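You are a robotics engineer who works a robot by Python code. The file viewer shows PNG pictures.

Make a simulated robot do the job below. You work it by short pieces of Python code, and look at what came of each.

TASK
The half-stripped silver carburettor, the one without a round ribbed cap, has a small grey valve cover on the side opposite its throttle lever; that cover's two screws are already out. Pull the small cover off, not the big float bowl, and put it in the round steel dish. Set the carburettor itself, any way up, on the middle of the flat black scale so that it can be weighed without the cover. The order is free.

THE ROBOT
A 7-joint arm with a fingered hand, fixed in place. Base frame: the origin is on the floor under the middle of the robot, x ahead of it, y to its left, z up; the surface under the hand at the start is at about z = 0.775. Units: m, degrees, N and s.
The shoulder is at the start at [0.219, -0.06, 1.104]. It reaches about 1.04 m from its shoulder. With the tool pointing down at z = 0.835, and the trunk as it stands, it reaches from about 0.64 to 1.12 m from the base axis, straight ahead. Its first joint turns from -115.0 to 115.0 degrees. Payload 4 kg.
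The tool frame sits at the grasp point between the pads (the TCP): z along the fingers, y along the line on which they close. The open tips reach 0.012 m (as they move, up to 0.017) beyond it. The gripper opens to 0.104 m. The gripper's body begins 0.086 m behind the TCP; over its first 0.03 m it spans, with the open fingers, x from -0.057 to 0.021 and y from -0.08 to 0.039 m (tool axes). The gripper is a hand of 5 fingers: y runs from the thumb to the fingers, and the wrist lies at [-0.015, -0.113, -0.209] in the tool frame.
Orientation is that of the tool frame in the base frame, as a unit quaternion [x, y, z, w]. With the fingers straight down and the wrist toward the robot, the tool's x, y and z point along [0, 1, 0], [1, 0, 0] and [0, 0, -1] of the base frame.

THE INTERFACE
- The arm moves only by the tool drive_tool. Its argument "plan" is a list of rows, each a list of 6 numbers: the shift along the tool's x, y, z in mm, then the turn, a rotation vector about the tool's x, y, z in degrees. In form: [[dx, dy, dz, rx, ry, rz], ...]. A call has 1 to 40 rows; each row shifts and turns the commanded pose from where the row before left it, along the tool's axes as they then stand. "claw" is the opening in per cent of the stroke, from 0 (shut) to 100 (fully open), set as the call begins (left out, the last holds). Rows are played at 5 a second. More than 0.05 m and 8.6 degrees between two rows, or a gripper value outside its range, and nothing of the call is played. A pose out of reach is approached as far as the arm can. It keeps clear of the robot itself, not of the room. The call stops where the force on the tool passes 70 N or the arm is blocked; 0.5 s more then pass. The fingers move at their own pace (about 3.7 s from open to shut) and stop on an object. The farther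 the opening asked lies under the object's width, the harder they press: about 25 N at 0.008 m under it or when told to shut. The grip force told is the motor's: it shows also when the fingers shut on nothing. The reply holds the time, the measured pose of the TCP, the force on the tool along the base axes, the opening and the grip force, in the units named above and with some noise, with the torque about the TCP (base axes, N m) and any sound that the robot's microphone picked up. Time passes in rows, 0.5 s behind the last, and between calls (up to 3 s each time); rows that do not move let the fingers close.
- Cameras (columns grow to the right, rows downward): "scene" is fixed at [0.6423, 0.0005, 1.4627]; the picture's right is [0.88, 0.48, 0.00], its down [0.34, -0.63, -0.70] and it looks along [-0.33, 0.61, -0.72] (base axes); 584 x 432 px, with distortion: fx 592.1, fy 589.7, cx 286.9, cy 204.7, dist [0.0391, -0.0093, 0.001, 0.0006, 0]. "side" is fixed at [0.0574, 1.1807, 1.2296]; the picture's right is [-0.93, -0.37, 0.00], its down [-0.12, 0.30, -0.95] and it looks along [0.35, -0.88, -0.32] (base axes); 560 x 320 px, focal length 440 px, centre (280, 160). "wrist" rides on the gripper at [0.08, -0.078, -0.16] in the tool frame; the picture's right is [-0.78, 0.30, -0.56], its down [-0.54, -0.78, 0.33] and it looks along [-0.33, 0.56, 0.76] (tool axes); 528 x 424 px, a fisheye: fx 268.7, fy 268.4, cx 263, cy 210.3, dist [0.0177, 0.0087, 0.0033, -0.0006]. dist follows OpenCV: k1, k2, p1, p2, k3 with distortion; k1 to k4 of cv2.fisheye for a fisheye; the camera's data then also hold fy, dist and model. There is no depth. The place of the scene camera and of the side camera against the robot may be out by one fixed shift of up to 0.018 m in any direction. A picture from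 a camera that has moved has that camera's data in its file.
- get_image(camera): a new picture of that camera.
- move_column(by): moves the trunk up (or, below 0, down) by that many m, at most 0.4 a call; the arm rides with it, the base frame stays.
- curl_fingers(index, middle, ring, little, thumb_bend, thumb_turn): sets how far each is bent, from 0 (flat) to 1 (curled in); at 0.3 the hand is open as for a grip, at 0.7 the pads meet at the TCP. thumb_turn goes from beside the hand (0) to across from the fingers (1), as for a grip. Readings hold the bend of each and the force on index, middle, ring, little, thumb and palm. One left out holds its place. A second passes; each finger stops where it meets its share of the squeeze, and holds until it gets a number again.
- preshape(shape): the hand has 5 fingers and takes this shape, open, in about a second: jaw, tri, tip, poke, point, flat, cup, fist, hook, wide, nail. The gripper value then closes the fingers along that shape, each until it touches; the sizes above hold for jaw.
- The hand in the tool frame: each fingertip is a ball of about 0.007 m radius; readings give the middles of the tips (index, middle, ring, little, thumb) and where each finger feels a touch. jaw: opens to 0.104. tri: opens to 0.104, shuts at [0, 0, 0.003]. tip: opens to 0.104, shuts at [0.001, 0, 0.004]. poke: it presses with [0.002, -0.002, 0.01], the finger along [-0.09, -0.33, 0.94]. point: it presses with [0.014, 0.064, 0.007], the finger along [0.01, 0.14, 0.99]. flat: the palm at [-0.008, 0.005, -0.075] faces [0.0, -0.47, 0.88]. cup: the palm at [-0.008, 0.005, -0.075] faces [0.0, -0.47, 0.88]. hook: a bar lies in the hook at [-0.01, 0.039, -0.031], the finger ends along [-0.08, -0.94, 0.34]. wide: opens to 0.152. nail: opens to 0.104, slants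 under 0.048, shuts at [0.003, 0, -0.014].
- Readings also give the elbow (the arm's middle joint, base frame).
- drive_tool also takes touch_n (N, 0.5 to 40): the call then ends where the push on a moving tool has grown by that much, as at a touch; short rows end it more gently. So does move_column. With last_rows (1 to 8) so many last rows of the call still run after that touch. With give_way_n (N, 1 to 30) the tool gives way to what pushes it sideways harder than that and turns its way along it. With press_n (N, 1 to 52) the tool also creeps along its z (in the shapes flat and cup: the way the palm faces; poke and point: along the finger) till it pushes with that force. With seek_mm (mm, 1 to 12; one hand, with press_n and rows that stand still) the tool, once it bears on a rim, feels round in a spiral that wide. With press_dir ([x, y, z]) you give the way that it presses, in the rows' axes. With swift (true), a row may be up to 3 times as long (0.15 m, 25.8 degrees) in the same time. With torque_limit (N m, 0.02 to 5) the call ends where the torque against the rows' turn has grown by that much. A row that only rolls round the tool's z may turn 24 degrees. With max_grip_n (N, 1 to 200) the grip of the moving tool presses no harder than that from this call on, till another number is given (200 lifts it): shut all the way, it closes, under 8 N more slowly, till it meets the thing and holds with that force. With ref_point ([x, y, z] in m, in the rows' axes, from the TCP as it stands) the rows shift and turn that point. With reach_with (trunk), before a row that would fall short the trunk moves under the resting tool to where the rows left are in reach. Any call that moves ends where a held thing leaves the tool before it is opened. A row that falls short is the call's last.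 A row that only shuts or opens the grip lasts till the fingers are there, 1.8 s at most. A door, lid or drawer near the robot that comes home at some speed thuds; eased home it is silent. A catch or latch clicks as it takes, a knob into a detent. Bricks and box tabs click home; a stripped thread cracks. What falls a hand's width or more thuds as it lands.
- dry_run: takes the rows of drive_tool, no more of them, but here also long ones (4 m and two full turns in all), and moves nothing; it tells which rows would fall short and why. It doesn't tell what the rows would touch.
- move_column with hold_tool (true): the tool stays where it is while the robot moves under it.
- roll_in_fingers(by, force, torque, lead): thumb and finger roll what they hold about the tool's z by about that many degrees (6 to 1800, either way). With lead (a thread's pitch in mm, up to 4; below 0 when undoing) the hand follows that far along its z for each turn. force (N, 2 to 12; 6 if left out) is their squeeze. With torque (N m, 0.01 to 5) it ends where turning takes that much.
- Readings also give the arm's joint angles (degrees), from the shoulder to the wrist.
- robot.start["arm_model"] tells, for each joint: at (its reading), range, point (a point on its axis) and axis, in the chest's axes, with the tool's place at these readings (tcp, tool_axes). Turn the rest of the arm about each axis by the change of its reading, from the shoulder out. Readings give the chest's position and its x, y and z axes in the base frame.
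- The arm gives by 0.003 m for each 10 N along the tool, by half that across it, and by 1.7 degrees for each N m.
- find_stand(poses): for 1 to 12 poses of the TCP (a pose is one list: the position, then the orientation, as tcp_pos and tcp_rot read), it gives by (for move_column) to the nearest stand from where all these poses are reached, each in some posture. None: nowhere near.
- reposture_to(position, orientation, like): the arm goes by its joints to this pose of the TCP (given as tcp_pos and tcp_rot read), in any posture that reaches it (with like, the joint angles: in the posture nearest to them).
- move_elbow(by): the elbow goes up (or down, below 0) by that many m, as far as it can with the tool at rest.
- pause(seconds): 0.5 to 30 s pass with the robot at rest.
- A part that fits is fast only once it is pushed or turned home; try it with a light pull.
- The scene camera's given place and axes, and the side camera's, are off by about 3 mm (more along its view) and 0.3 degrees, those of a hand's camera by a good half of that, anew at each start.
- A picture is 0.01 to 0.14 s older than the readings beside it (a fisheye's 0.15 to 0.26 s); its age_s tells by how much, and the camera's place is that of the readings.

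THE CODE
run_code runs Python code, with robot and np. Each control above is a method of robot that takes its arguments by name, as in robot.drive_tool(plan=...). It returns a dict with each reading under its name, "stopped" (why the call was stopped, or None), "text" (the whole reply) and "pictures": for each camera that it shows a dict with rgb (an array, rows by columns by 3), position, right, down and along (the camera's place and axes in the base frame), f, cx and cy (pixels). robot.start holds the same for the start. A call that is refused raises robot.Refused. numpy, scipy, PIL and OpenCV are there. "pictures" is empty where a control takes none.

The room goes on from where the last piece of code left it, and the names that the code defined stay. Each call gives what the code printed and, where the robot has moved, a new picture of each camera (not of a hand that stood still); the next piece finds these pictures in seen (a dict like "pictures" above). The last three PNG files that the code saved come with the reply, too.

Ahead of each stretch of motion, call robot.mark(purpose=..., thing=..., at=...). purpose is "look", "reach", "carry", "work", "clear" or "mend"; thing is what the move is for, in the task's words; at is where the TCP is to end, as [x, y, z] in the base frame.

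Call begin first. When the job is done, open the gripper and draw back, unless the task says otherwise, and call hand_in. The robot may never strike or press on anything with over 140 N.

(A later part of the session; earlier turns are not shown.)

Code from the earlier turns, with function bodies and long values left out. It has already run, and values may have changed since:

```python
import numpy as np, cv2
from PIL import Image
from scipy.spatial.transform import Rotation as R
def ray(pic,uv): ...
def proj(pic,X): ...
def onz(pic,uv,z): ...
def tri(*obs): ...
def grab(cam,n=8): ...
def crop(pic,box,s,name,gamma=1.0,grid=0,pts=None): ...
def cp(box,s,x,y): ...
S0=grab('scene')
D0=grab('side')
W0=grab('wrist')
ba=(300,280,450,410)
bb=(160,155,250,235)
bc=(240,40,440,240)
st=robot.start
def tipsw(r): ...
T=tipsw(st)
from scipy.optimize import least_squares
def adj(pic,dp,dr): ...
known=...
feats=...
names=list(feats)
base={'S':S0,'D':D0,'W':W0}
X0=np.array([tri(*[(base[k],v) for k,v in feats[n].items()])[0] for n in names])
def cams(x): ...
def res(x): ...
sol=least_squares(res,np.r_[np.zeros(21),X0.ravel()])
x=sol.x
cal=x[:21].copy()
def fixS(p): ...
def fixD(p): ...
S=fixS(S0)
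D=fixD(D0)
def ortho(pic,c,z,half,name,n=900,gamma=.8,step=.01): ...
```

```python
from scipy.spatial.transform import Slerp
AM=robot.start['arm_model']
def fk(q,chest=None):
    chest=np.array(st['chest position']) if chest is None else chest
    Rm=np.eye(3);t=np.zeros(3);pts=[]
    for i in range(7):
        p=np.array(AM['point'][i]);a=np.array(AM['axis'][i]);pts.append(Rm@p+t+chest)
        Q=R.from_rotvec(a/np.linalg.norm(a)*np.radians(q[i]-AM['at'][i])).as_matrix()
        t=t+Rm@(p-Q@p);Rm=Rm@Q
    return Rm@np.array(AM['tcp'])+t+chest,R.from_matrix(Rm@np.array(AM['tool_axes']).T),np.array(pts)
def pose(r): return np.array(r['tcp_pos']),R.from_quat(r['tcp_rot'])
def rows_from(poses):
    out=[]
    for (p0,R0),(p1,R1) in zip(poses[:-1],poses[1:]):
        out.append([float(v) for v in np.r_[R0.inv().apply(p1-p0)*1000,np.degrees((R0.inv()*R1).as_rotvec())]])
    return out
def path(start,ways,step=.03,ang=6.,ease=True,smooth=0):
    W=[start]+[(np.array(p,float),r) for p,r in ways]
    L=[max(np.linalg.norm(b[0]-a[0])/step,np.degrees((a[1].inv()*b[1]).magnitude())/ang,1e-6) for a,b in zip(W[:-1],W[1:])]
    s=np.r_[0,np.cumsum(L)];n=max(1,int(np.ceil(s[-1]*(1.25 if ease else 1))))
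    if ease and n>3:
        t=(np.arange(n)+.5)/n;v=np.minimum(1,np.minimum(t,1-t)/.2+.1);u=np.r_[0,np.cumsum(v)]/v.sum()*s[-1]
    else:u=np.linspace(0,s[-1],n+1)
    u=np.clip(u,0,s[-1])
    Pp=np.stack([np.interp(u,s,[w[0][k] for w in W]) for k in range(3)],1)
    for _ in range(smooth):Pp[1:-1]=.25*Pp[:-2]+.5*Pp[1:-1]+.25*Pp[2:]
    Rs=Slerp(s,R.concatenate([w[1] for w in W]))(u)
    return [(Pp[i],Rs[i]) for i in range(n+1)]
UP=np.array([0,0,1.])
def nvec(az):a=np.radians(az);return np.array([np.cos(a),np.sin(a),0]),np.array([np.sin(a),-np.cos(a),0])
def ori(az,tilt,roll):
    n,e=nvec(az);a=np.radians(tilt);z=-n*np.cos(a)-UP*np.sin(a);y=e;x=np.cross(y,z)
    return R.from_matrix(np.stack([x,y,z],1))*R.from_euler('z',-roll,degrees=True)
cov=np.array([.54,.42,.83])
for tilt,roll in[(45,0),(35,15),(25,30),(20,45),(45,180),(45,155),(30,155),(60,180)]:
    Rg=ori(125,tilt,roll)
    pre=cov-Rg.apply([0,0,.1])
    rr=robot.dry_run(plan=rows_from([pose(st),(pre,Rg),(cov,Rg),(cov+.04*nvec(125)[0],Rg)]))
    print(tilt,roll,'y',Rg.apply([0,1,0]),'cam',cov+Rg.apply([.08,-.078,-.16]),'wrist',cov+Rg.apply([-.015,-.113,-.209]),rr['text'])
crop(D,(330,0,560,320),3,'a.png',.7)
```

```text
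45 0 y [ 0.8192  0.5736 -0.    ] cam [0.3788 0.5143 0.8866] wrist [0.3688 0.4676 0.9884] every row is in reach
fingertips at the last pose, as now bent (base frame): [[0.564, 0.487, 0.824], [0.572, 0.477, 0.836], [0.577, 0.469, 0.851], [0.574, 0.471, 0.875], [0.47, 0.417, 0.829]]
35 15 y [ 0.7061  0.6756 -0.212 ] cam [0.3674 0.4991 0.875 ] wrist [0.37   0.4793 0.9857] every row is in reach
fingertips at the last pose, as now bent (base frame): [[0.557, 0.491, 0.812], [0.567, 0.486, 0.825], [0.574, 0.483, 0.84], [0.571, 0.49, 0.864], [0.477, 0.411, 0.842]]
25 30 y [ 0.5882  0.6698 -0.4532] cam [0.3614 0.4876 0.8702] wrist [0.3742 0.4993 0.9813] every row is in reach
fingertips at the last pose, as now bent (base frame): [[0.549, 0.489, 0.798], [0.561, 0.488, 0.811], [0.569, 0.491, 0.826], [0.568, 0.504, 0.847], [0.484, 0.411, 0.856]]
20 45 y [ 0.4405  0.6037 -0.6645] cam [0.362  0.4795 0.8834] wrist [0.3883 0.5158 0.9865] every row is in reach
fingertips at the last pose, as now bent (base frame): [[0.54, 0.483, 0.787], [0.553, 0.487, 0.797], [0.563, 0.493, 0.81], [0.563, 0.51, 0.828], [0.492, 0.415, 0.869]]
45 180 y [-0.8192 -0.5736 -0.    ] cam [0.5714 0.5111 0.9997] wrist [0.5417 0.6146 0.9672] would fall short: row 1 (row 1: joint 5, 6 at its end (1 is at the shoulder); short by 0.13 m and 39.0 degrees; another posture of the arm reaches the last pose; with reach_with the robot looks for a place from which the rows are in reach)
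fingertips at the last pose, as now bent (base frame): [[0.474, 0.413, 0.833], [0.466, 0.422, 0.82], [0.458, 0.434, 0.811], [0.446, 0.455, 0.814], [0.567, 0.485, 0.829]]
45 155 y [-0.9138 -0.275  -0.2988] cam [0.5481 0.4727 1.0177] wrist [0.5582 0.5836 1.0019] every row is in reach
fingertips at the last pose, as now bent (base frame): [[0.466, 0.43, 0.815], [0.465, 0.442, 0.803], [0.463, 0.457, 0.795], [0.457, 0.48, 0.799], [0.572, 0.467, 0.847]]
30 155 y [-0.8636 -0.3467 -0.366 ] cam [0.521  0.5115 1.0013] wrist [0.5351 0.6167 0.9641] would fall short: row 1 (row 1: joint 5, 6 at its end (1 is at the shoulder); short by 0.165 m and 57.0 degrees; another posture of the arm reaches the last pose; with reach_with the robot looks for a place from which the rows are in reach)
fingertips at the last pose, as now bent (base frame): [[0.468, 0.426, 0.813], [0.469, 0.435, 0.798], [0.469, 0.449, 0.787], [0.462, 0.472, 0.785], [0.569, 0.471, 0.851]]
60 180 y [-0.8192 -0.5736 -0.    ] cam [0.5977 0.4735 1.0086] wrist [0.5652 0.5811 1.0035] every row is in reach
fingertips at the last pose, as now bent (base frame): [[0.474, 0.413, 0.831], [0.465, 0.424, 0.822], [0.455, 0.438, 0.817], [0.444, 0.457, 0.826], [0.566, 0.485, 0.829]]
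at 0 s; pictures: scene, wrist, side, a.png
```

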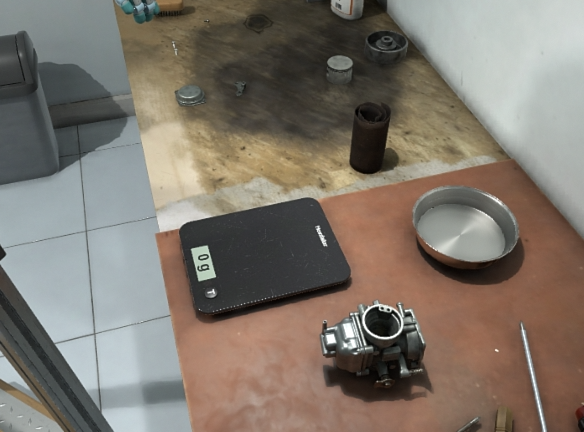

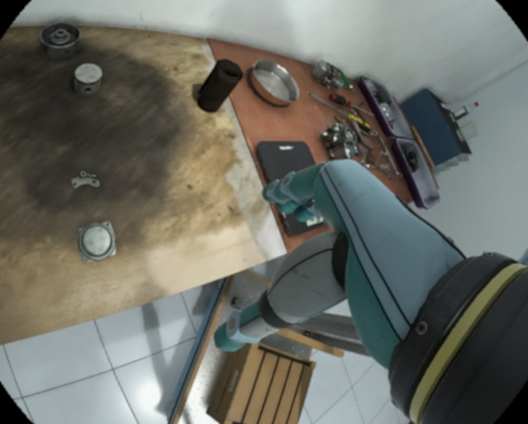

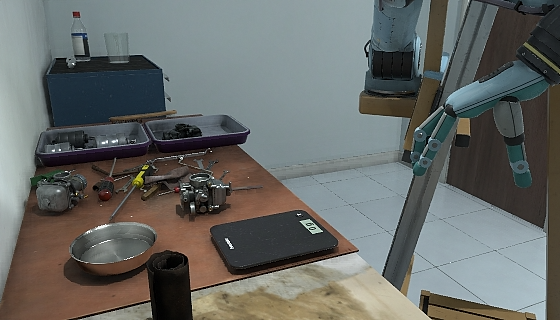

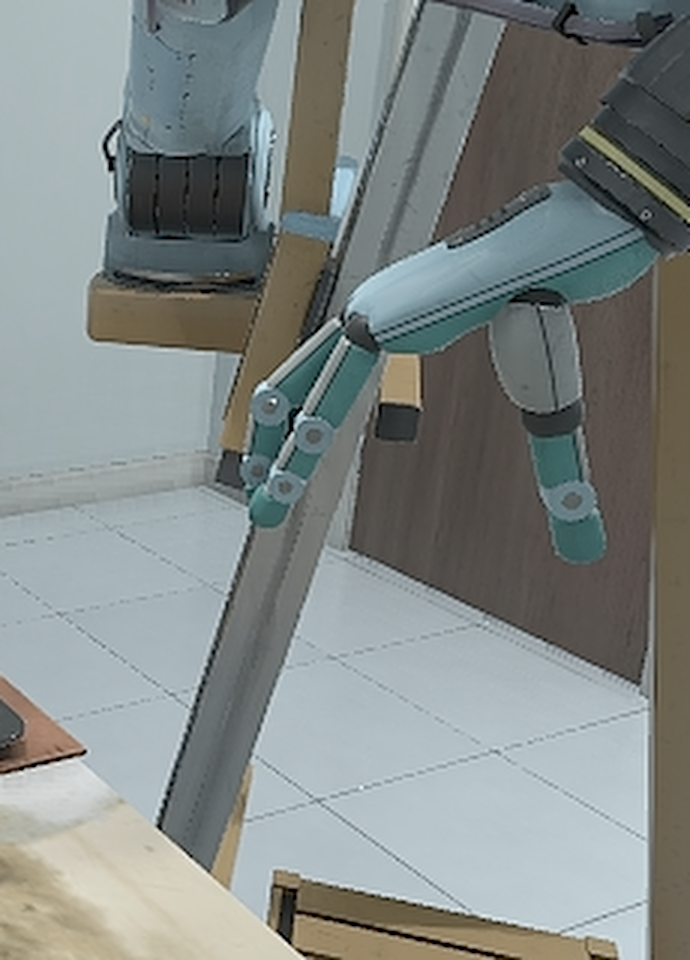

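```python
last=st
def show(r,keys=('stopped','time_s','tcp_pos','tcp_rot','force','ft_torque','grip_width','grasp_force','bend','finger forces','fingertips','joint angles')):
    print(r['text'])
def go(ways,step=.03,ang=6.,ease=True,smooth=0,hold=0,start=None,**kw):
    global last
    rows=rows_from(path(start or pose(last),ways,step,ang,ease,smooth))+[[0.]*6]*hold
    last=robot.drive_tool(plan=rows,**kw);print(len(rows),'rows');show(last);return last
Rg=ori(125,25,30)
pre=cov-Rg.apply([0,0,.10])
robot.mark(purpose='reach',thing='small grey valve cover',at=cov.tolist())
last=robot.preshape(shape='tip');show(last)
go([(pre,Rg)],step=.04,claw=38)
W1=grab('wrist');S1=fixS(grab('scene'));D1=fixD(grab('side'))
u=proj(W1,cov).astype(int);print(u)
crop(W1,(u[0]-60,u[1]-60,u[0]+60,u[1]+60),8,'a.png',.6,10,[cov])
```

```text
time_s: 0.9
tcp_pos: [0.0306, 0.6142, 1.0292]
tcp_rot: [0.707, 0.707, -0.001, 0.0]
force: [-0.9, -0.1, 0.3]
ft_torque: [0.0, 0.01, -0.01]
grip_width: 0.1031
grasp_force: 0.1
shape: tip
bend: [0.31, 0.9, 0.92, 0.92, 0.3, 0.97]
finger forces: [0.1, 0.1, 0.0, 0.0, 0.0, 0.0]
fingertips: [[-0.0015, 0.0581, 0.0031], [-0.0091, -0.0039, -0.0421], [-0.0252, -0.0086, -0.0503], [-0.0359, -0.009, -0.055], [-0.0007, -0.059, 0.0024]]
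joint angles: [-92.7, 61.0, 52.5, 58.9, 109.5, -105.4, -44.2]
elbow: [0.1694, 0.3219, 1.2881]
trunk travel left (down, up): [-0.639, 0.271]
chest position: [0.2194, 0.0009, 1.1047]
chest axes: [[1.0, 0.0, -0.0003], [0.0, 1.0, -0.0011], [0.0003, 0.0011, 1.0]]
19 rows
time_s: 6.2
tcp_pos: [0.4872, 0.4935, 0.8733]
tcp_rot: [0.183, 0.822, -0.363, 0.398]
force: [-0.2, 0.1, -0.2]
ft_torque: [0.0, 0.0, 0.01]
grip_width: 0.0384
grasp_force: 0.0
shape: tip
bend: [0.54, 0.93, 0.95, 0.96, 0.55, 1.0]
finger forces: [0.1, 0.0, 0.0, 0.1, 0.0, 0.1]
fingertips: [[0.0001, 0.0273, 0.0045], [-0.0089, -0.0038, -0.0475], [-0.0256, -0.007, -0.0549], [-0.0358, -0.0086, -0.062], [-0.0003, -0.0281, 0.0026]]
joint angles: [-55.2, 66.2, 42.4, 85.2, 89.0, -90.1, -133.8]
elbow: [0.4251, 0.2832, 1.2495]
joints allow a turn about the tool's z of: [110.0, -30.0]
trunk travel left (down, up): [-0.639, 0.271]
chest position: [0.2199, 0.0008, 1.1046]
chest axes: [[1.0, 0.0, -0.0008], [0.0, 1.0, -0.001], [0.0008, 0.001, 1.0]]
[204 275]
at 6 s; pictures: scene, wrist, side, a.png
```

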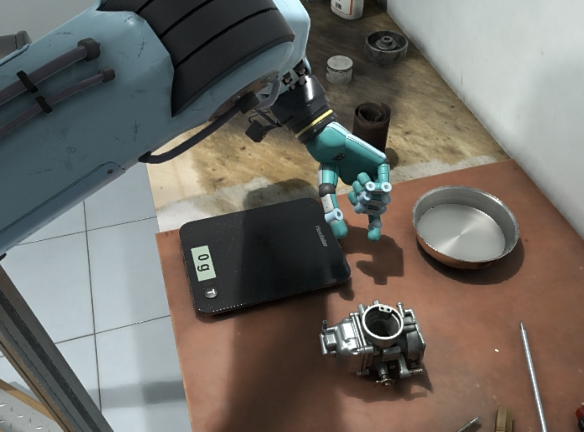

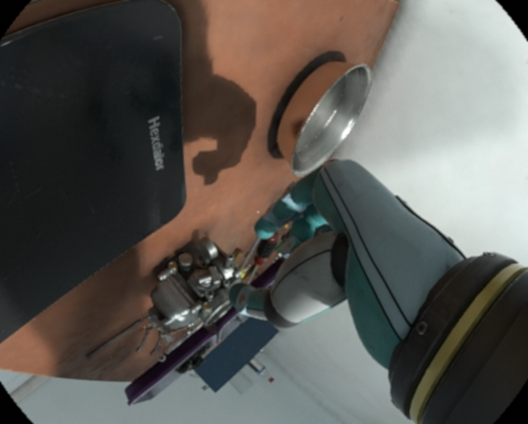

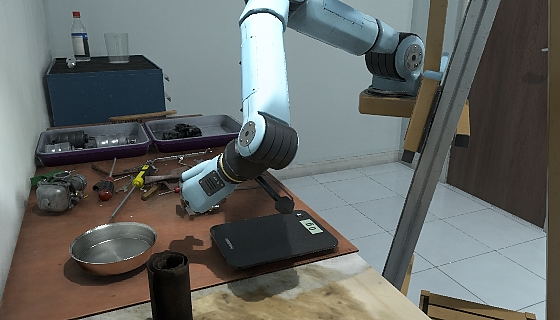

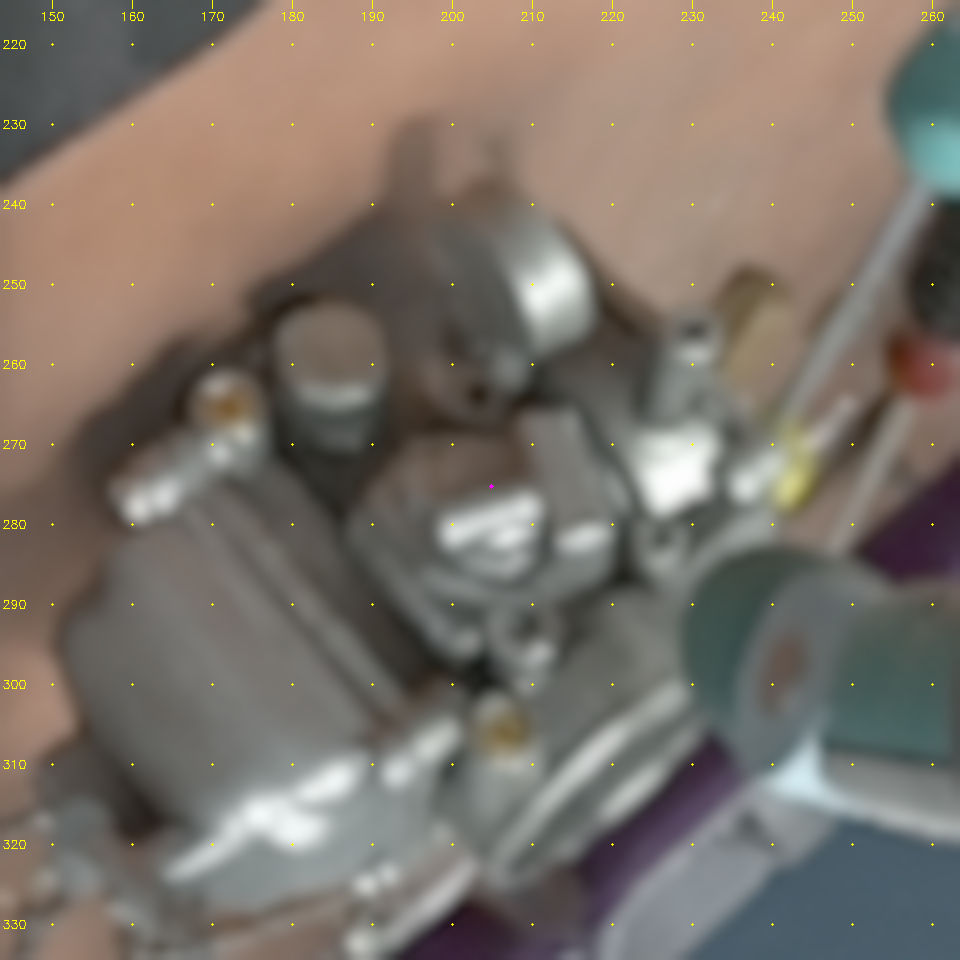

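```python
r1=last
def view(pic,c,half,n=900,gamma=.6,up=UP,sharp=0,pts=None,axes=None,grid=0):
    c=np.array(c,float)
    if axes is None:
        d=c-pic['position'];d/=np.linalg.norm(d);rt=np.cross(d,up);rt/=np.linalg.norm(rt);uu=np.cross(rt,d)
    else: rt,uu=axes
    g=np.linspace(-half,half,n);A,B=np.meshgrid(g,-g)
    X=c+A.reshape(-1,1)*rt+B.reshape(-1,1)*uu
    u=proj(pic,X).reshape(n,n,2).astype(np.float32)
    im=np.asarray(pic['rgb']).astype(np.float32)
    if sharp: im=im+sharp*(im-cv2.GaussianBlur(im,(0,0),1.1))
    a=cv2.remap(im,u[...,0],u[...,1],cv2.INTER_LANCZOS4)
    a=(255*(np.clip(a,0,255)/255)**gamma).astype(np.uint8).copy()
    nn=np.cross(rt,uu)
    def topx(Xs):
        Xs=np.atleast_2d(Xs);o=pic['position'];dd=Xs-o;Y=o+dd*(((c-o)@nn)/(dd@nn))[:,None]-c
        return np.stack([(Y@rt+half)/2/half*(n-1),(half-Y@uu)/2/half*(n-1)],1)
    if pts is not None:
        for q in topx(pts):cv2.circle(a,(int(round(q[0])),int(round(q[1]))),2,(255,0,255),-1)
    if grid:
        k=int(half/grid)
        for i in range(-k,k+1):
            px=int((i*grid+half)/2/half*(n-1));cv2.putText(a,'%d'%round(i*grid*1000),(px-8,12),0,.4,(255,255,0),1);cv2.putText(a,'%d'%round(-i*grid*1000),(2,px+4),0,.4,(255,255,0),1)
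            for j in range(-k,k+1):cv2.circle(a,(px,int((j*grid+half)/2/half*(n-1))),1,(255,255,0),-1)
    return a,(lambda x,y:tuple(u[int(y),int(x)].astype(float)))
n,e=nvec(125)
a,fW1=view(W1,cov,.06,sharp=1.5,grid=.01);Image.fromarray(a).save('a.png')
a,fD=view(D,cov,.06,grid=.01);Image.fromarray(a).save('b.png')
crop(S1,(290,130,430,340),5,'c.png',.7,10,tipsw(last))
```

```text
at 6 s; pictures: a.png, b.png, c.png
```

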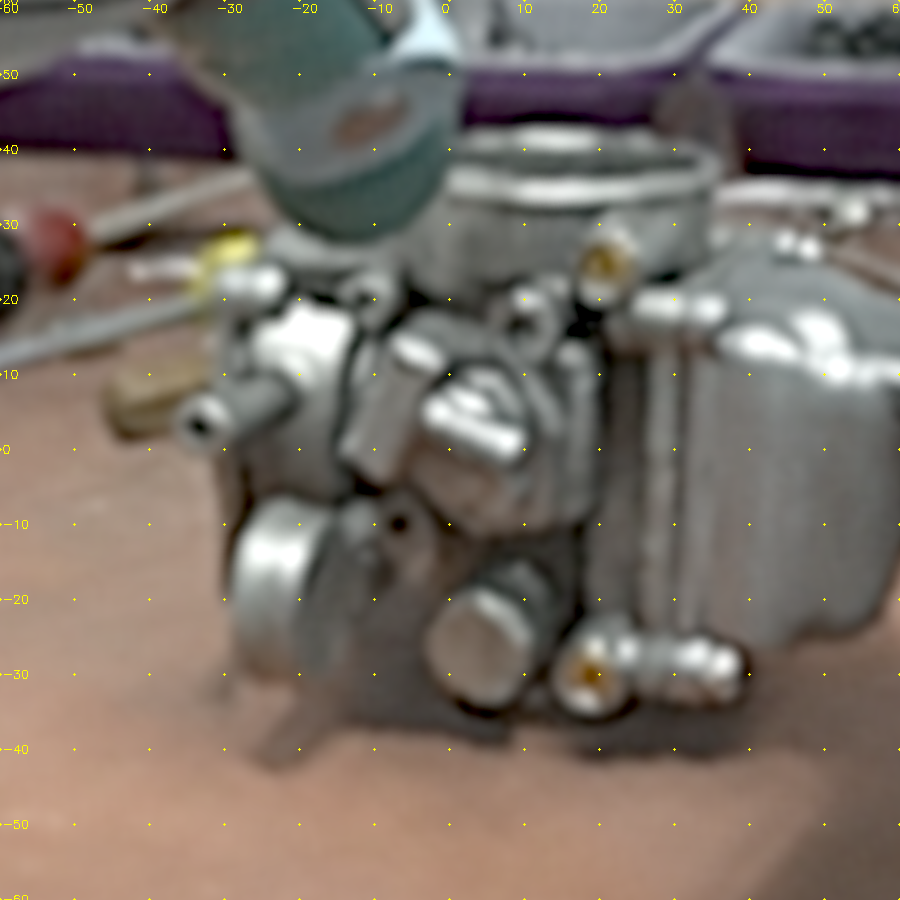

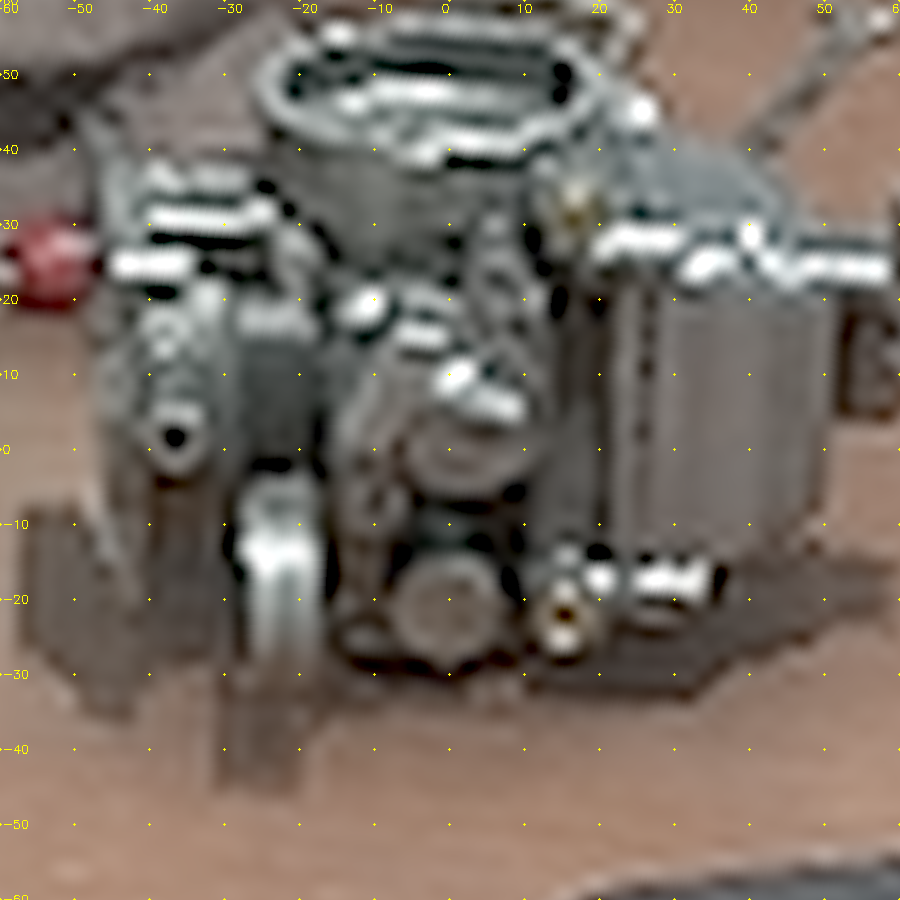

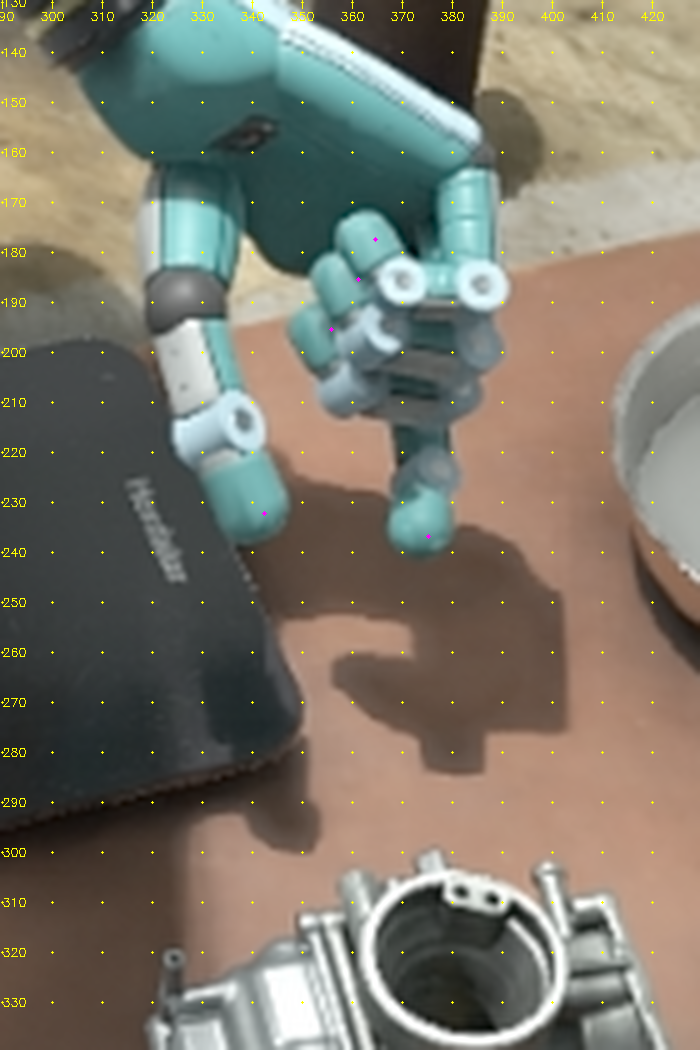

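```python
T1=tipsw(r1)
known2=known+[('S',T1[0],(373.7,234.8)),('S',T1[3],(363,177)),('S',T1[1],(353.5,196))]
feats['bore']['W1']=fW1(548,163);feats['logo']['W1']=(156,143);feats['speck']['W1']=(258.3,212.5)
feats.update({'tube':{'W1':fW1(200,424),'D':fD(175,437),'S':(399,303.5)},
'lbrass':{'W1':fW1(590,673),'D':fD(563,614)},
'ubrass':{'W1':fW1(604,263),'D':fD(574,213),'S':(360.5,306.3)},
'plug':{'W1':fW1(472,652),'D':fD(450,610)},
'lear':{'W1':fW1(398,523),'D':fD(377,500)},
'uear':{'W1':fW1(524,322),'D':fD(497,275)},
'ribR':{'W1':fW1(512,441),'D':fD(510,407)},
})
base={'S':S0,'D':D0,'W':W0,'W1':W1};wr={'W':st,'W1':r1}
def fixW(p,r,x=None):
    x=cal if x is None else x;Q=R.from_matrix(np.stack([p['right'],p['down'],p['along']],1))
    return adj(p,Q.apply(x[15:18]),Q.apply(x[18:21]))
def cams(x):
    c={'S':adj(S0,x[:3]+x[3:6],x[6:9]),'D':adj(D0,x[:3]+x[9:12],x[12:15])}
    for k in wr:c[k]=fixW(base[k],wr[k],x)
    return c
def res(x):
    c=cams(x);r=[x[:3]/.01,x[3:6]/.003,x[6:9]/.004,x[9:12]/.003,x[12:15]/.004,x[15:18]/.0015,x[18:21]/.003]
    for k,X,uv in known2:r.append((proj(c[k],X)-uv)/1.2)
    for i,nm in enumerate(names):
        for k,uv in feats[nm].items():r.append((proj(c[k],x[21+3*i:24+3*i])-uv)/.6)
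    return np.concatenate(r)
def bundle():
    global names,cal,F,C
    names=list(feats);X0=np.array([tri(*[(base[k],v) for k,v in feats[nm].items()])[0] for nm in names])
    sol=least_squares(res,np.r_[np.zeros(21),X0.ravel()],loss='soft_l1');x=sol.x;cal=x[:21].copy();print(cal.reshape(-1,3),sol.cost)
    F={nm:x[21+3*i:24+3*i] for i,nm in enumerate(names)};C=cams(x)
    for nm in names:
        d=F[nm]-F['bore'];print(nm,F[nm],'e,n mm',np.round([d@e*1000,d@n*1000],1),{k:np.round(proj(C[k],F[nm])-uv,1).tolist() for k,uv in feats[nm].items()})
    for k,X,uv in known2:print(k,np.round(proj(C[k],X)-uv,1))
bundle()
crop(C['W1'],(215,195,315,330),7,'a.png',.7,10,T1)
```

```text
[[ 0.0046 -0.0047 -0.0095]
 [ 0.0032 -0.0002 -0.0002]
 [ 0.0002 -0.0041  0.0023]
 [-0.0023 -0.0002 -0.0004]
 [ 0.002   0.0007 -0.001 ]
 [ 0.0011  0.0019 -0.0005]
 [-0.0028  0.0012  0.0006]] 12.90042185136047
bore [0.5664 0.3856 0.8648] e,n mm [0. 0.] {'S': [-0.2, 0.1], 'D': [-0.3, 0.3], 'W': [-0.1, -1.1], 'W1': [-0.1, 0.2]}
drain [0.5048 0.361  0.8524] e,n mm [-64.6  15.2] {'S': [-0.0, 0.0], 'D': [-0.0, -0.0]}
logo [0.4227 0.5232 0.7989] e,n mm [-38.8 195.1] {'S': [0.1, -0.0], 'D': [0.2, 0.1], 'W': [0.1, 0.1], 'W1': [0.1, 0.0]}
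disp [0.2994 0.3984 0.7981] e,n mm [-211.4  163.6] {'S': [-0.3, -0.1], 'D': [-0.5, 0.1]}
tare [0.3395 0.3592 0.8015] e,n mm [-201.   108.6] {'S': [0.1, 0.0], 'D': [0.2, -0.0]}
mat1 [0.1942 0.4243 0.779 ] e,n mm [-282.7  245.2] {'S': [0.4, -0.0], 'D': [-0.1, -0.2], 'W': [-0.0, 2.2]}
mat2 [0.6276 0.8543 0.7791] e,n mm [318.9 348.8] {'S': [-0.1, 0.1], 'W': [-0.0, -0.4]}
piston [0.2579 0.9397 0.8114] e,n mm [ 65.1 630.9] {'S': [0.1, -0.1], 'W': [0.0, 0.1]}
cap [0.0339 0.7419 0.7874] e,n mm [-231.9  597.3] {'S': [-0.3, 0.1], 'W': [-0.1, -0.2]}
speck [0.6976 0.4702 0.7832] e,n mm [156.   -5.9] {'S': [0.1, -0.1], 'D': [0.1, -0.2], 'W': [0.3, 0.1], 'W1': [-0.1, -0.3]}
sd [0.7139 0.52   0.792 ] e,n mm [197.9  25.5] {'S': [-0.1, 0.0], 'D': [-0.5, -0.3], 'W': [-0.1, 0.5]}
tube [0.5704 0.4416 0.8323] e,n mm [35.4 43.6] {'W1': [0.1, -0.1], 'D': [0.3, -0.1], 'S': [-0.0, 0.1]}
lbrass [0.5376 0.397  0.7966] e,n mm [-17.   25.8] {'W1': [0.0, 0.0], 'D': [0.0, 0.0]}
ubrass [0.5347 0.3981 0.8568] e,n mm [-18.8  28.4] {'W1': [0.0, 0.0], 'D': [0.4, 0.1], 'S': [0.2, -0.0]}
plug [0.5473 0.4108 0.7996] e,n mm [-1.2 31.6] {'W1': [0.1, 0.1], 'D': [0.0, 0.3]}
lear [0.5537 0.4192 0.8185] e,n mm [ 8.8 34.8] {'W1': [-0.0, -0.0], 'D': [0.0, -0.0]}
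uear [0.5438 0.4047 0.8478] e,n mm [-7.6 28.6] {'W1': [0.0, 0.1], 'D': [-0.1, 0.3]}
ribR [0.5378 0.4105 0.8332] e,n mm [-9.2 36.9] {'W1': [-0.0, -0.1], 'D': [0.0, -0.2]}
S [-0.5  0.2]
S [-0.5 -0.7]
S [-0.7  0.1]
S [0.4 0.6]
D [ 0.7 -0.2]
D [-0.1 -0.1]
S [0.2 1. ]
S [ 0.2 -0.3]
S [ 1.  -1.3]
at 6 s; pictures: a.png
```

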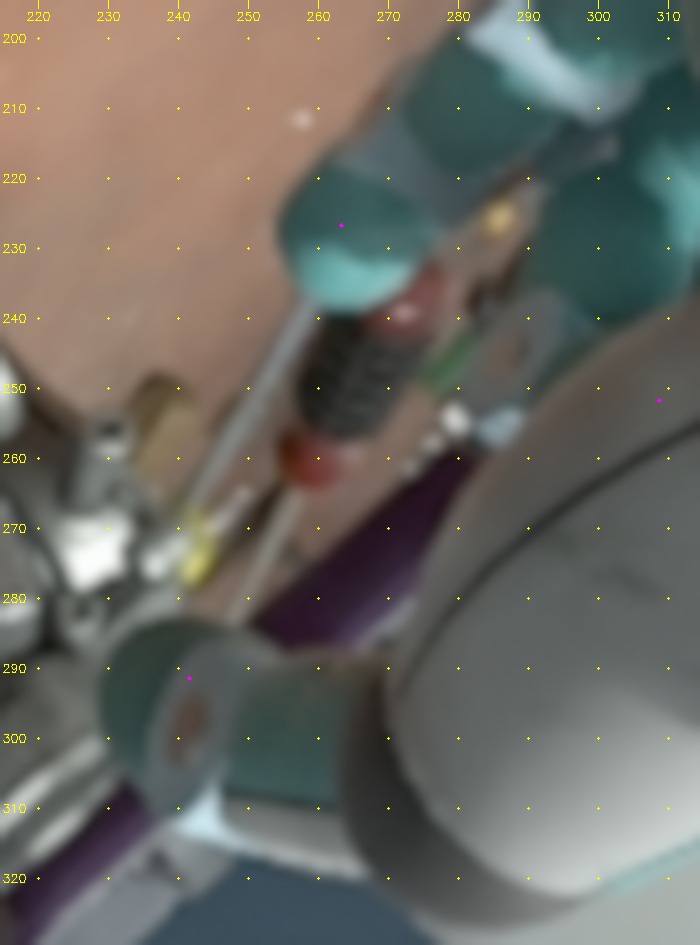

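```python
W1b=grab('wrist',32)
def deconv(pic,sig=1.0,k=.01):
    im=np.asarray(pic['rgb']).astype(float);h,w=im.shape[:2]
    fy=np.fft.fftfreq(h)[:,None];fx=np.fft.fftfreq(w)[None]
    H=np.exp(-2*np.pi**2*sig**2*(fx**2+fy**2));G=H*(1+k)/(H*H+k)
    p=dict(pic);p['rgb']=np.stack([np.fft.ifft2(np.fft.fft2(im[...,i])*G).real for i in range(3)],-1);return p
cc=(F['lear']+F['uear'])/2;print(cc)
Wd=deconv(fixW(W1b,r1),.95,.006)
a,fA=view(Wd,cc,.04,grid=.01,gamma=.65);Image.fromarray(a).save('a.png')
a,fB=view(C['D'],cc,.04,grid=.01,gamma=.6);Image.fromarray(a).save('b.png')
a,fC=view(deconv(C['W'],.95,.01),cc,.08,grid=.01,gamma=.6);Image.fromarray(a).save('c.png')
def enz(X):d=np.array(X)-F['bore'];return np.round([d@e*1000,d@n*1000,X[2]*1000],1)
for z in(.85,.845,.84,.835,.83,.82,.81):print(enz(onz(C['S'],(375,299.8),z)),enz(onz(C['S'],(368,306),z)))
```

```text
[0.5487 0.4119 0.8332]
[  2.1  40.4 850. ] [ -8.3  32.4 850. ]
[  3.4  43.8 845. ] [ -7.1  35.7 845. ]
[  4.7  47.2 840. ] [ -5.9  39.  840. ]
[  6.   50.6 835. ] [ -4.7  42.3 835. ]
[  7.3  53.9 830. ] [ -3.5  45.7 830. ]
[  9.9  60.7 820. ] [ -1.   52.3 820. ]
[ 12.5  67.5 810. ] [  1.4  58.9 810. ]
at 6 s; pictures: a.png, b.png, c.png
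```

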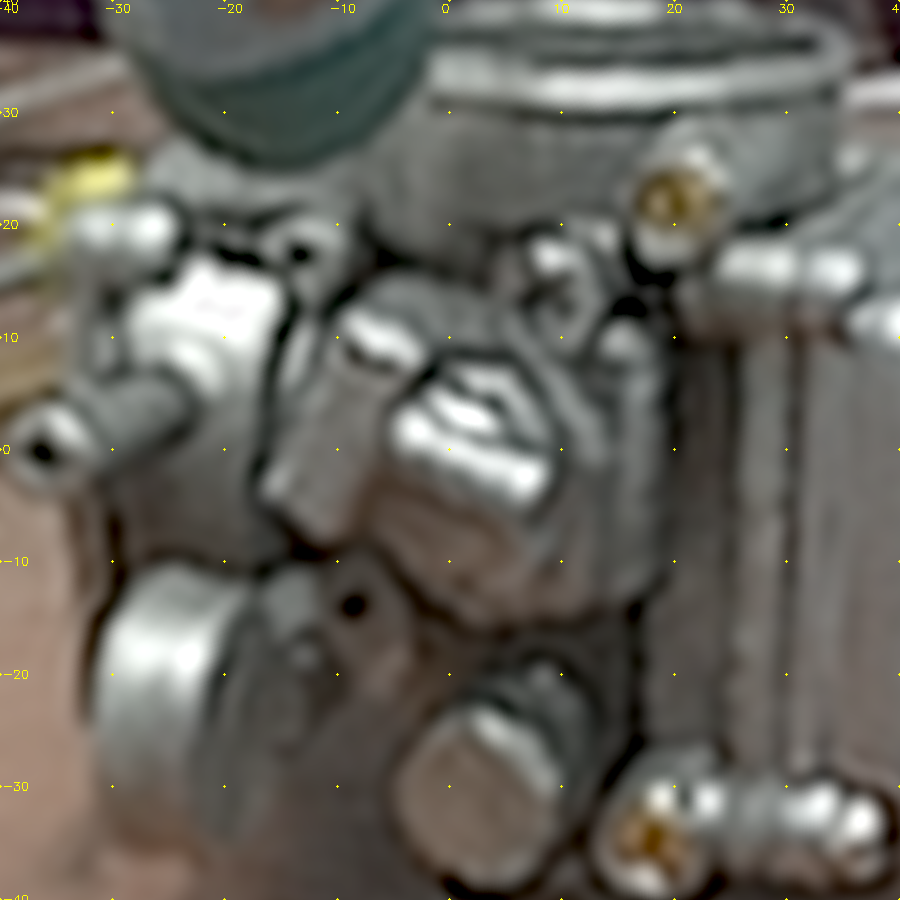

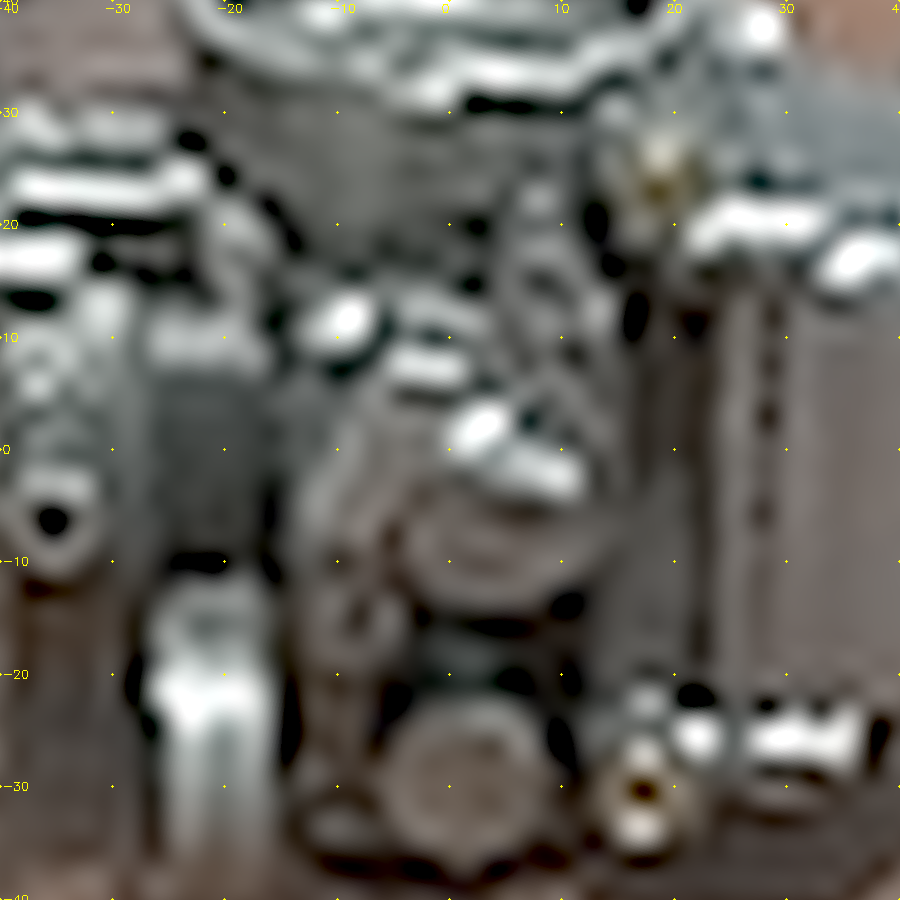

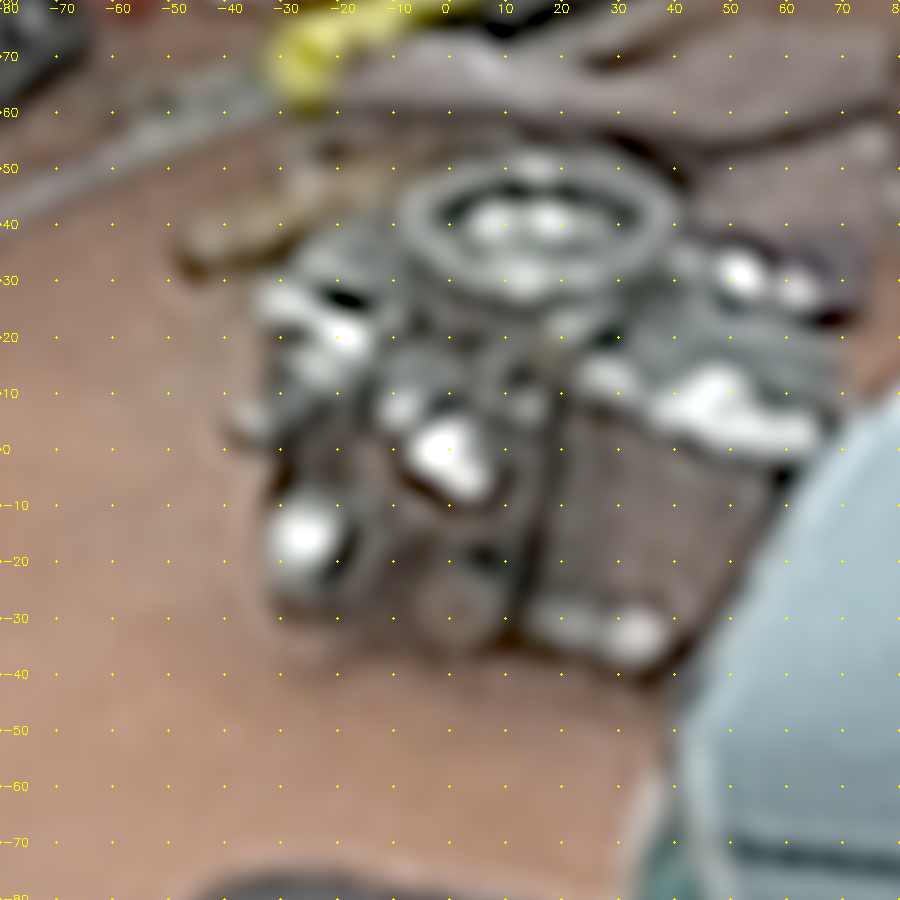

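```python
def onn(pic,uv,nv):
    o,d=ray(pic,uv);t=(nv/1000-(o-F['bore'])@n)/(d@n);return o+t*d
def W_(ee,nn,z):return np.r_[(F['bore']+e*ee/1000+n*nn/1000)[:2],z/1000]
for nm,p in dict(tl=(345,355),tr=(410,380),bl=(262,490),br=(330,540)).items():print('block',nm,[enz(onn(Wd,fA(*p),k)) for k in(40,43,46)])
for nm,p in dict(tl=(385,385),tr=(465,395),bl=(315,510),br=(370,540)).items():print('blockD',nm,[enz(onn(C['D'],fB(*p),k)) for k in(40,43,46)])
for nm,p,q in[('hl top',(380,338),(425,365)),('ribL',(412,425),(480,425)),('ribR',(530,478),(565,478)),('lear',(353,606),(357,618)),('uear',(552,300),(545,283)),('brk hl',(160,655),(215,692)),('plug',(475,795),(460,790)),('boss',(300,253),(240,262))]:
    X,er=tri((Wd,fA(*p)),(C['D'],fB(*q)));print(nm,enz(X),er)
print('S block',[enz(onn(C['S'],uv,k)) for uv in[(372.7,301),(377.7,299.3)] for k in(40,43,46)])
for z in (.855,):
    a_=onz(C['S'],(356.5,316),z);b_=onz(C['S'],(365,344.5),z);print('az',np.degrees(np.arctan2(*(a_-b_)[1::-1])))
a1,_=view(Wd,W_(0,38,833),.035,grid=.005,gamma=.65,axes=(-e,UP));Image.fromarray(a1).save('a.png')
a2,_=view(C['D'],W_(0,38,833),.035,grid=.005,gamma=.6,axes=(-e,UP));Image.fromarray(a2).save('b.png')
crop(C['S'],(352,292,412,332),16,'c.png',.8,5)
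```

```text
block tl [array([  6.9,  40. , 843.2]), array([  5.5,  43. , 844. ]), array([  4.1,  46. , 844.9])]
block tr [array([  0.7,  40. , 841.6]), array([ -0.6,  43. , 842.5]), array([ -1.9,  46. , 843.3])]
block bl [array([ 15.2,  40. , 830. ]), array([ 13.6,  43. , 831. ]), array([ 12.1,  46. , 832. ])]
block br [array([  8.5,  40. , 826.1]), array([  7.1,  43. , 827.2]), array([  5.7,  46. , 828.3])]
blockD tl [array([  6.6,  40. , 843. ]), array([  6.7,  43. , 844.3]), array([  6.8,  46. , 845.6])]
blockD tr [array([ -0.4,  40. , 842. ]), array([ -0.3,  43. , 843.2]), array([ -0.2,  46. , 844.5])]
blockD bl [array([ 12.8,  40. , 831.2]), array([ 12.9,  43. , 832.5]), array([ 13. ,  46. , 833.8])]
blockD br [array([  8. ,  40. , 828.2]), array([  8.1,  43. , 829.5]), array([  8.2,  46. , 830.8])]
hl top [  3.1  40.9 845.3] [0.0, 0.0]
ribL [ -1.4  43.7 839.6] [0.0009, 0.0009]
ribR [ -9.4  37.7 833.1] [0.0002, 0.0002]
lear [  8.9  34.4 818.2] [0.0, 0.0]
uear [ -7.9  28.3 847.3] [0.0004, 0.0004]
brk hl [ 21.9  46.9 816.2] [0.0005, 0.0005]
plug [ -0.5  28.6 798.8] [0.0004, 0.0004]
boss [ 18.9  23.6 848. ] [0.0003, 0.0003]
S block [array([ -0.7,  40. , 848.5]), array([  0.4,  43. , 844. ]), array([  1.6,  46. , 839.6]), array([  5.2,  40. , 851.2]), array([  6.4,  43. , 846.7]), array([  7.6,  46. , 842.3])]
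az 128.1266990711976
at 6 s; pictures: a.png, b.png, c.png
```

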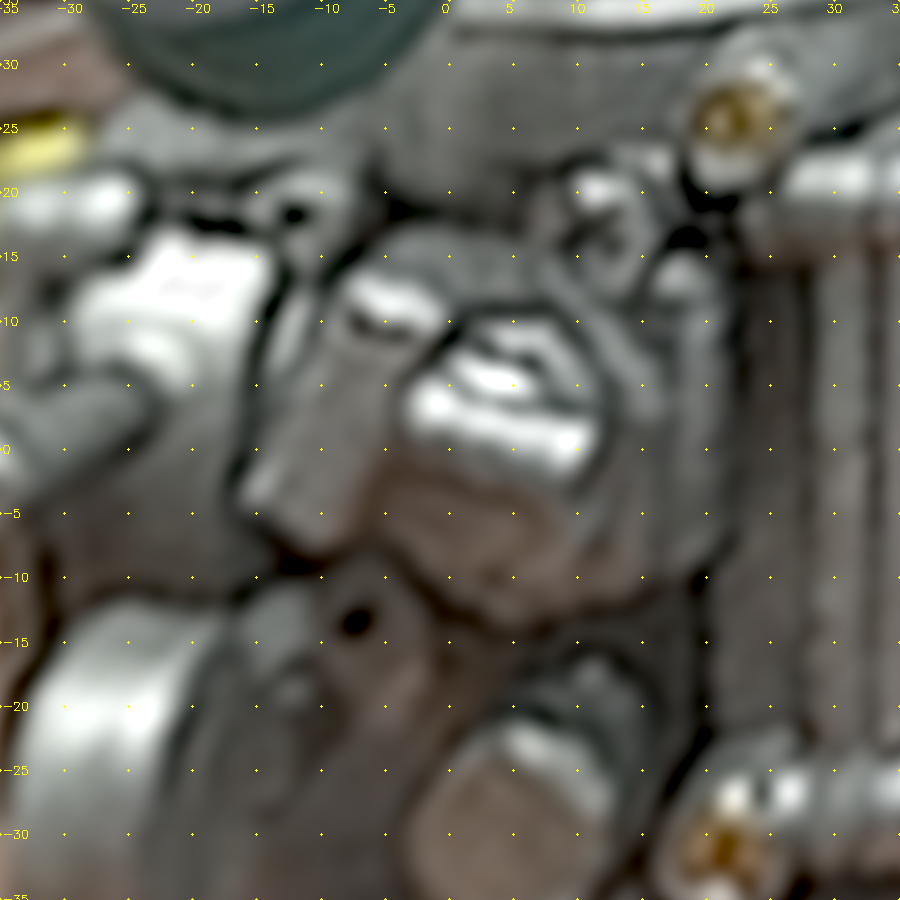

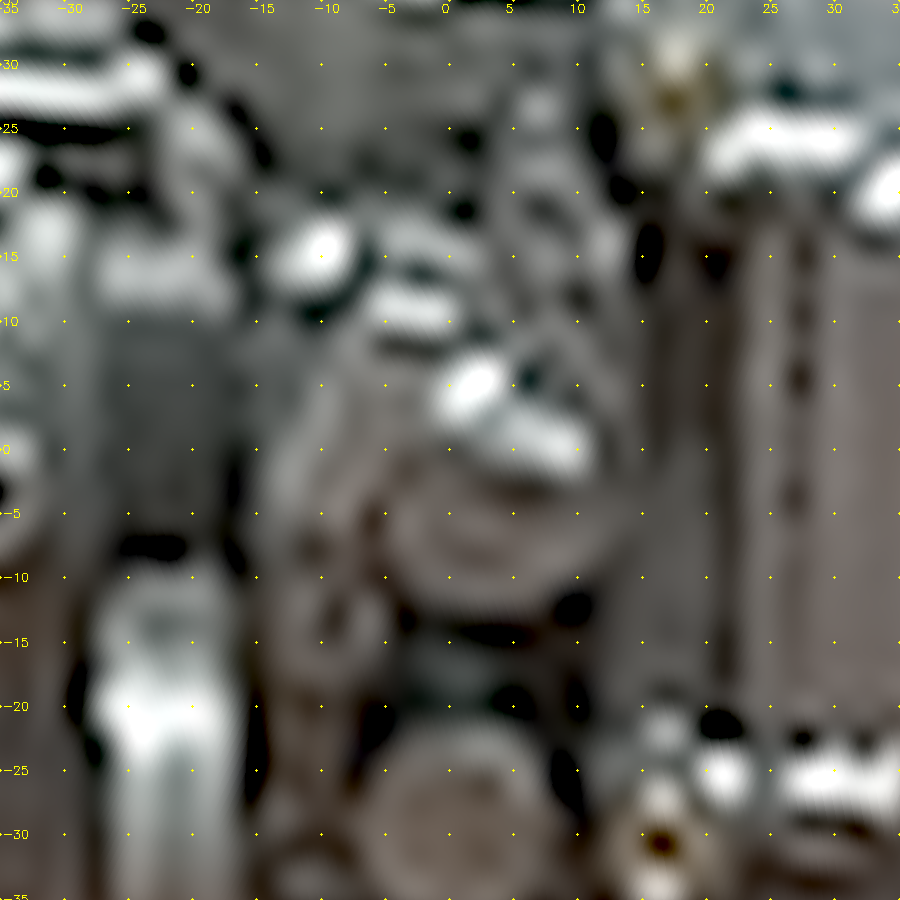

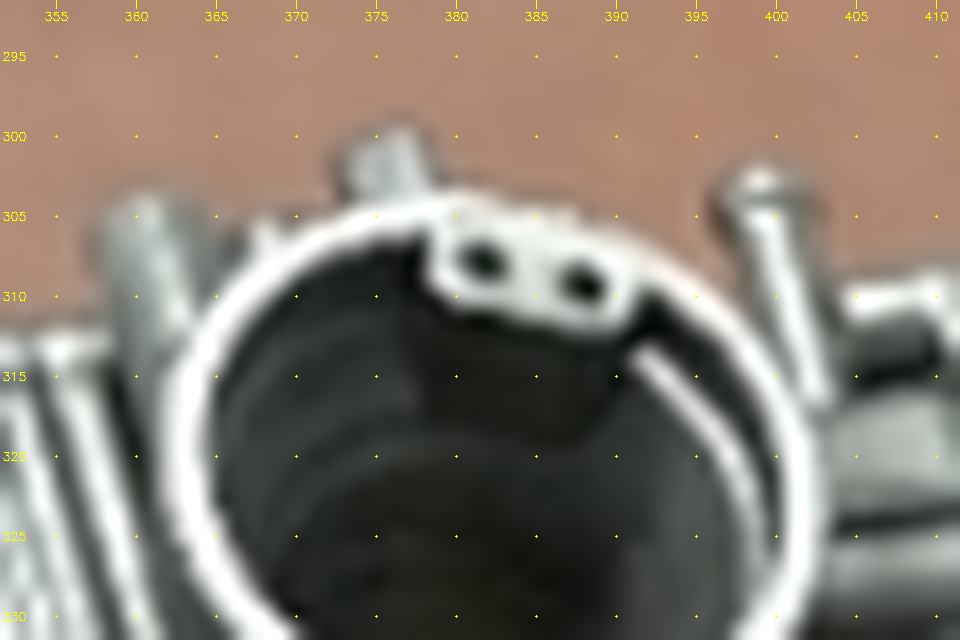

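```python
G=W_(-1.0,38,834.4);N,E=nvec(128)
def ori2(az,tilt,roll):
    n_,e_=nvec(az);a=np.radians(tilt);r=np.radians(roll)
    y=np.cos(r)*e_+np.sin(r)*UP;v=-np.sin(r)*e_+np.cos(r)*UP;z=-n_*np.cos(a)-v*np.sin(a)
    return R.from_matrix(np.stack([np.cross(y,z),y,z],1))
Rg=ori2(128,45,15);mid=np.array([0,-.0004,.0036])
Pg=G-Rg.apply(mid);Pp=Pg+.025*N
pl=path(pose(last),[(Pp,Rg)],.02,5)
print('cam z',[round((p+r.apply([.08,-.078,-.16]))[2],3) for p,r in pl])
dr=robot.dry_run(plan=rows_from(pl+[(Pg,Rg)]));print(dr['text'])
if 'every row' in dr['text']:
    robot.mark(purpose='reach',thing='small grey valve cover',at=Pg.tolist())
    go([(Pp,Rg)],.02,5,claw=32)
    r2=last;W2=grab('wrist',24);S2=grab('scene')
    Wd2=deconv(fixW(W2,r2),.95,.008)
    a,fA2=view(Wd2,cc,.05,grid=.01,gamma=.65,pts=np.r_[tipsw(last)[[0,4]],tipsw(last)[[0,4]]-.025*N,[G,F['lear'],F['uear'],F['tube'],F['ubrass'],F['lbrass']]]);Image.fromarray(a).save('a.png')
    crop(fixS(S2),(310,230,440,360),7,'b.png',.7,10,tipsw(last))
```

```text
cam z [np.float64(0.913), np.float64(0.911), np.float64(0.908), np.float64(0.904), np.float64(0.899), np.float64(0.895), np.float64(0.891), np.float64(0.887), np.float64(0.883), np.float64(0.879), np.float64(0.875), np.float64(0.873), np.float64(0.871)]
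every row is in reach
fingertips at the last pose, as now bent (base frame): [[0.566, 0.432, 0.84], [0.515, 0.43, 0.873], [0.513, 0.421, 0.889], [0.512, 0.416, 0.901], [0.523, 0.4, 0.827]]
12 rows
time_s: 9.0
tcp_pos: [0.5272, 0.4379, 0.8385]
tcp_rot: [0.446, 0.803, -0.057, 0.391]
force: [-1.4, 0.4, 0.6]
ft_torque: [0.01, 0.02, 0.03]
grip_width: 0.0328
grasp_force: 0.0
shape: tip
bend: [0.57, 0.93, 0.95, 0.96, 0.58, 1.0]
finger forces: [0.0, 0.0, 0.1, 0.0, 0.0, 0.0]
fingertips: [[0.0003, 0.0228, 0.0038], [-0.0089, -0.0038, -0.0475], [-0.0256, -0.007, -0.0549], [-0.0358, -0.0086, -0.062], [-0.0001, -0.0253, 0.0031]]
joint angles: [-51.2, 63.4, 35.5, 107.1, 69.4, -91.2, -72.2]
elbow: [0.4485, 0.26, 1.2665]
joints allow a turn about the tool's z of: [280.0, -80.0]
trunk travel left (down, up): [-0.639, 0.271]
chest position: [0.2199, 0.0006, 1.1046]
chest axes: [[1.0, 0.0, -0.0008], [0.0, 1.0, -0.0008], [0.0008, 0.0008, 1.0]]
at 9 s; pictures: scene, wrist, side, a.png, b.png
```

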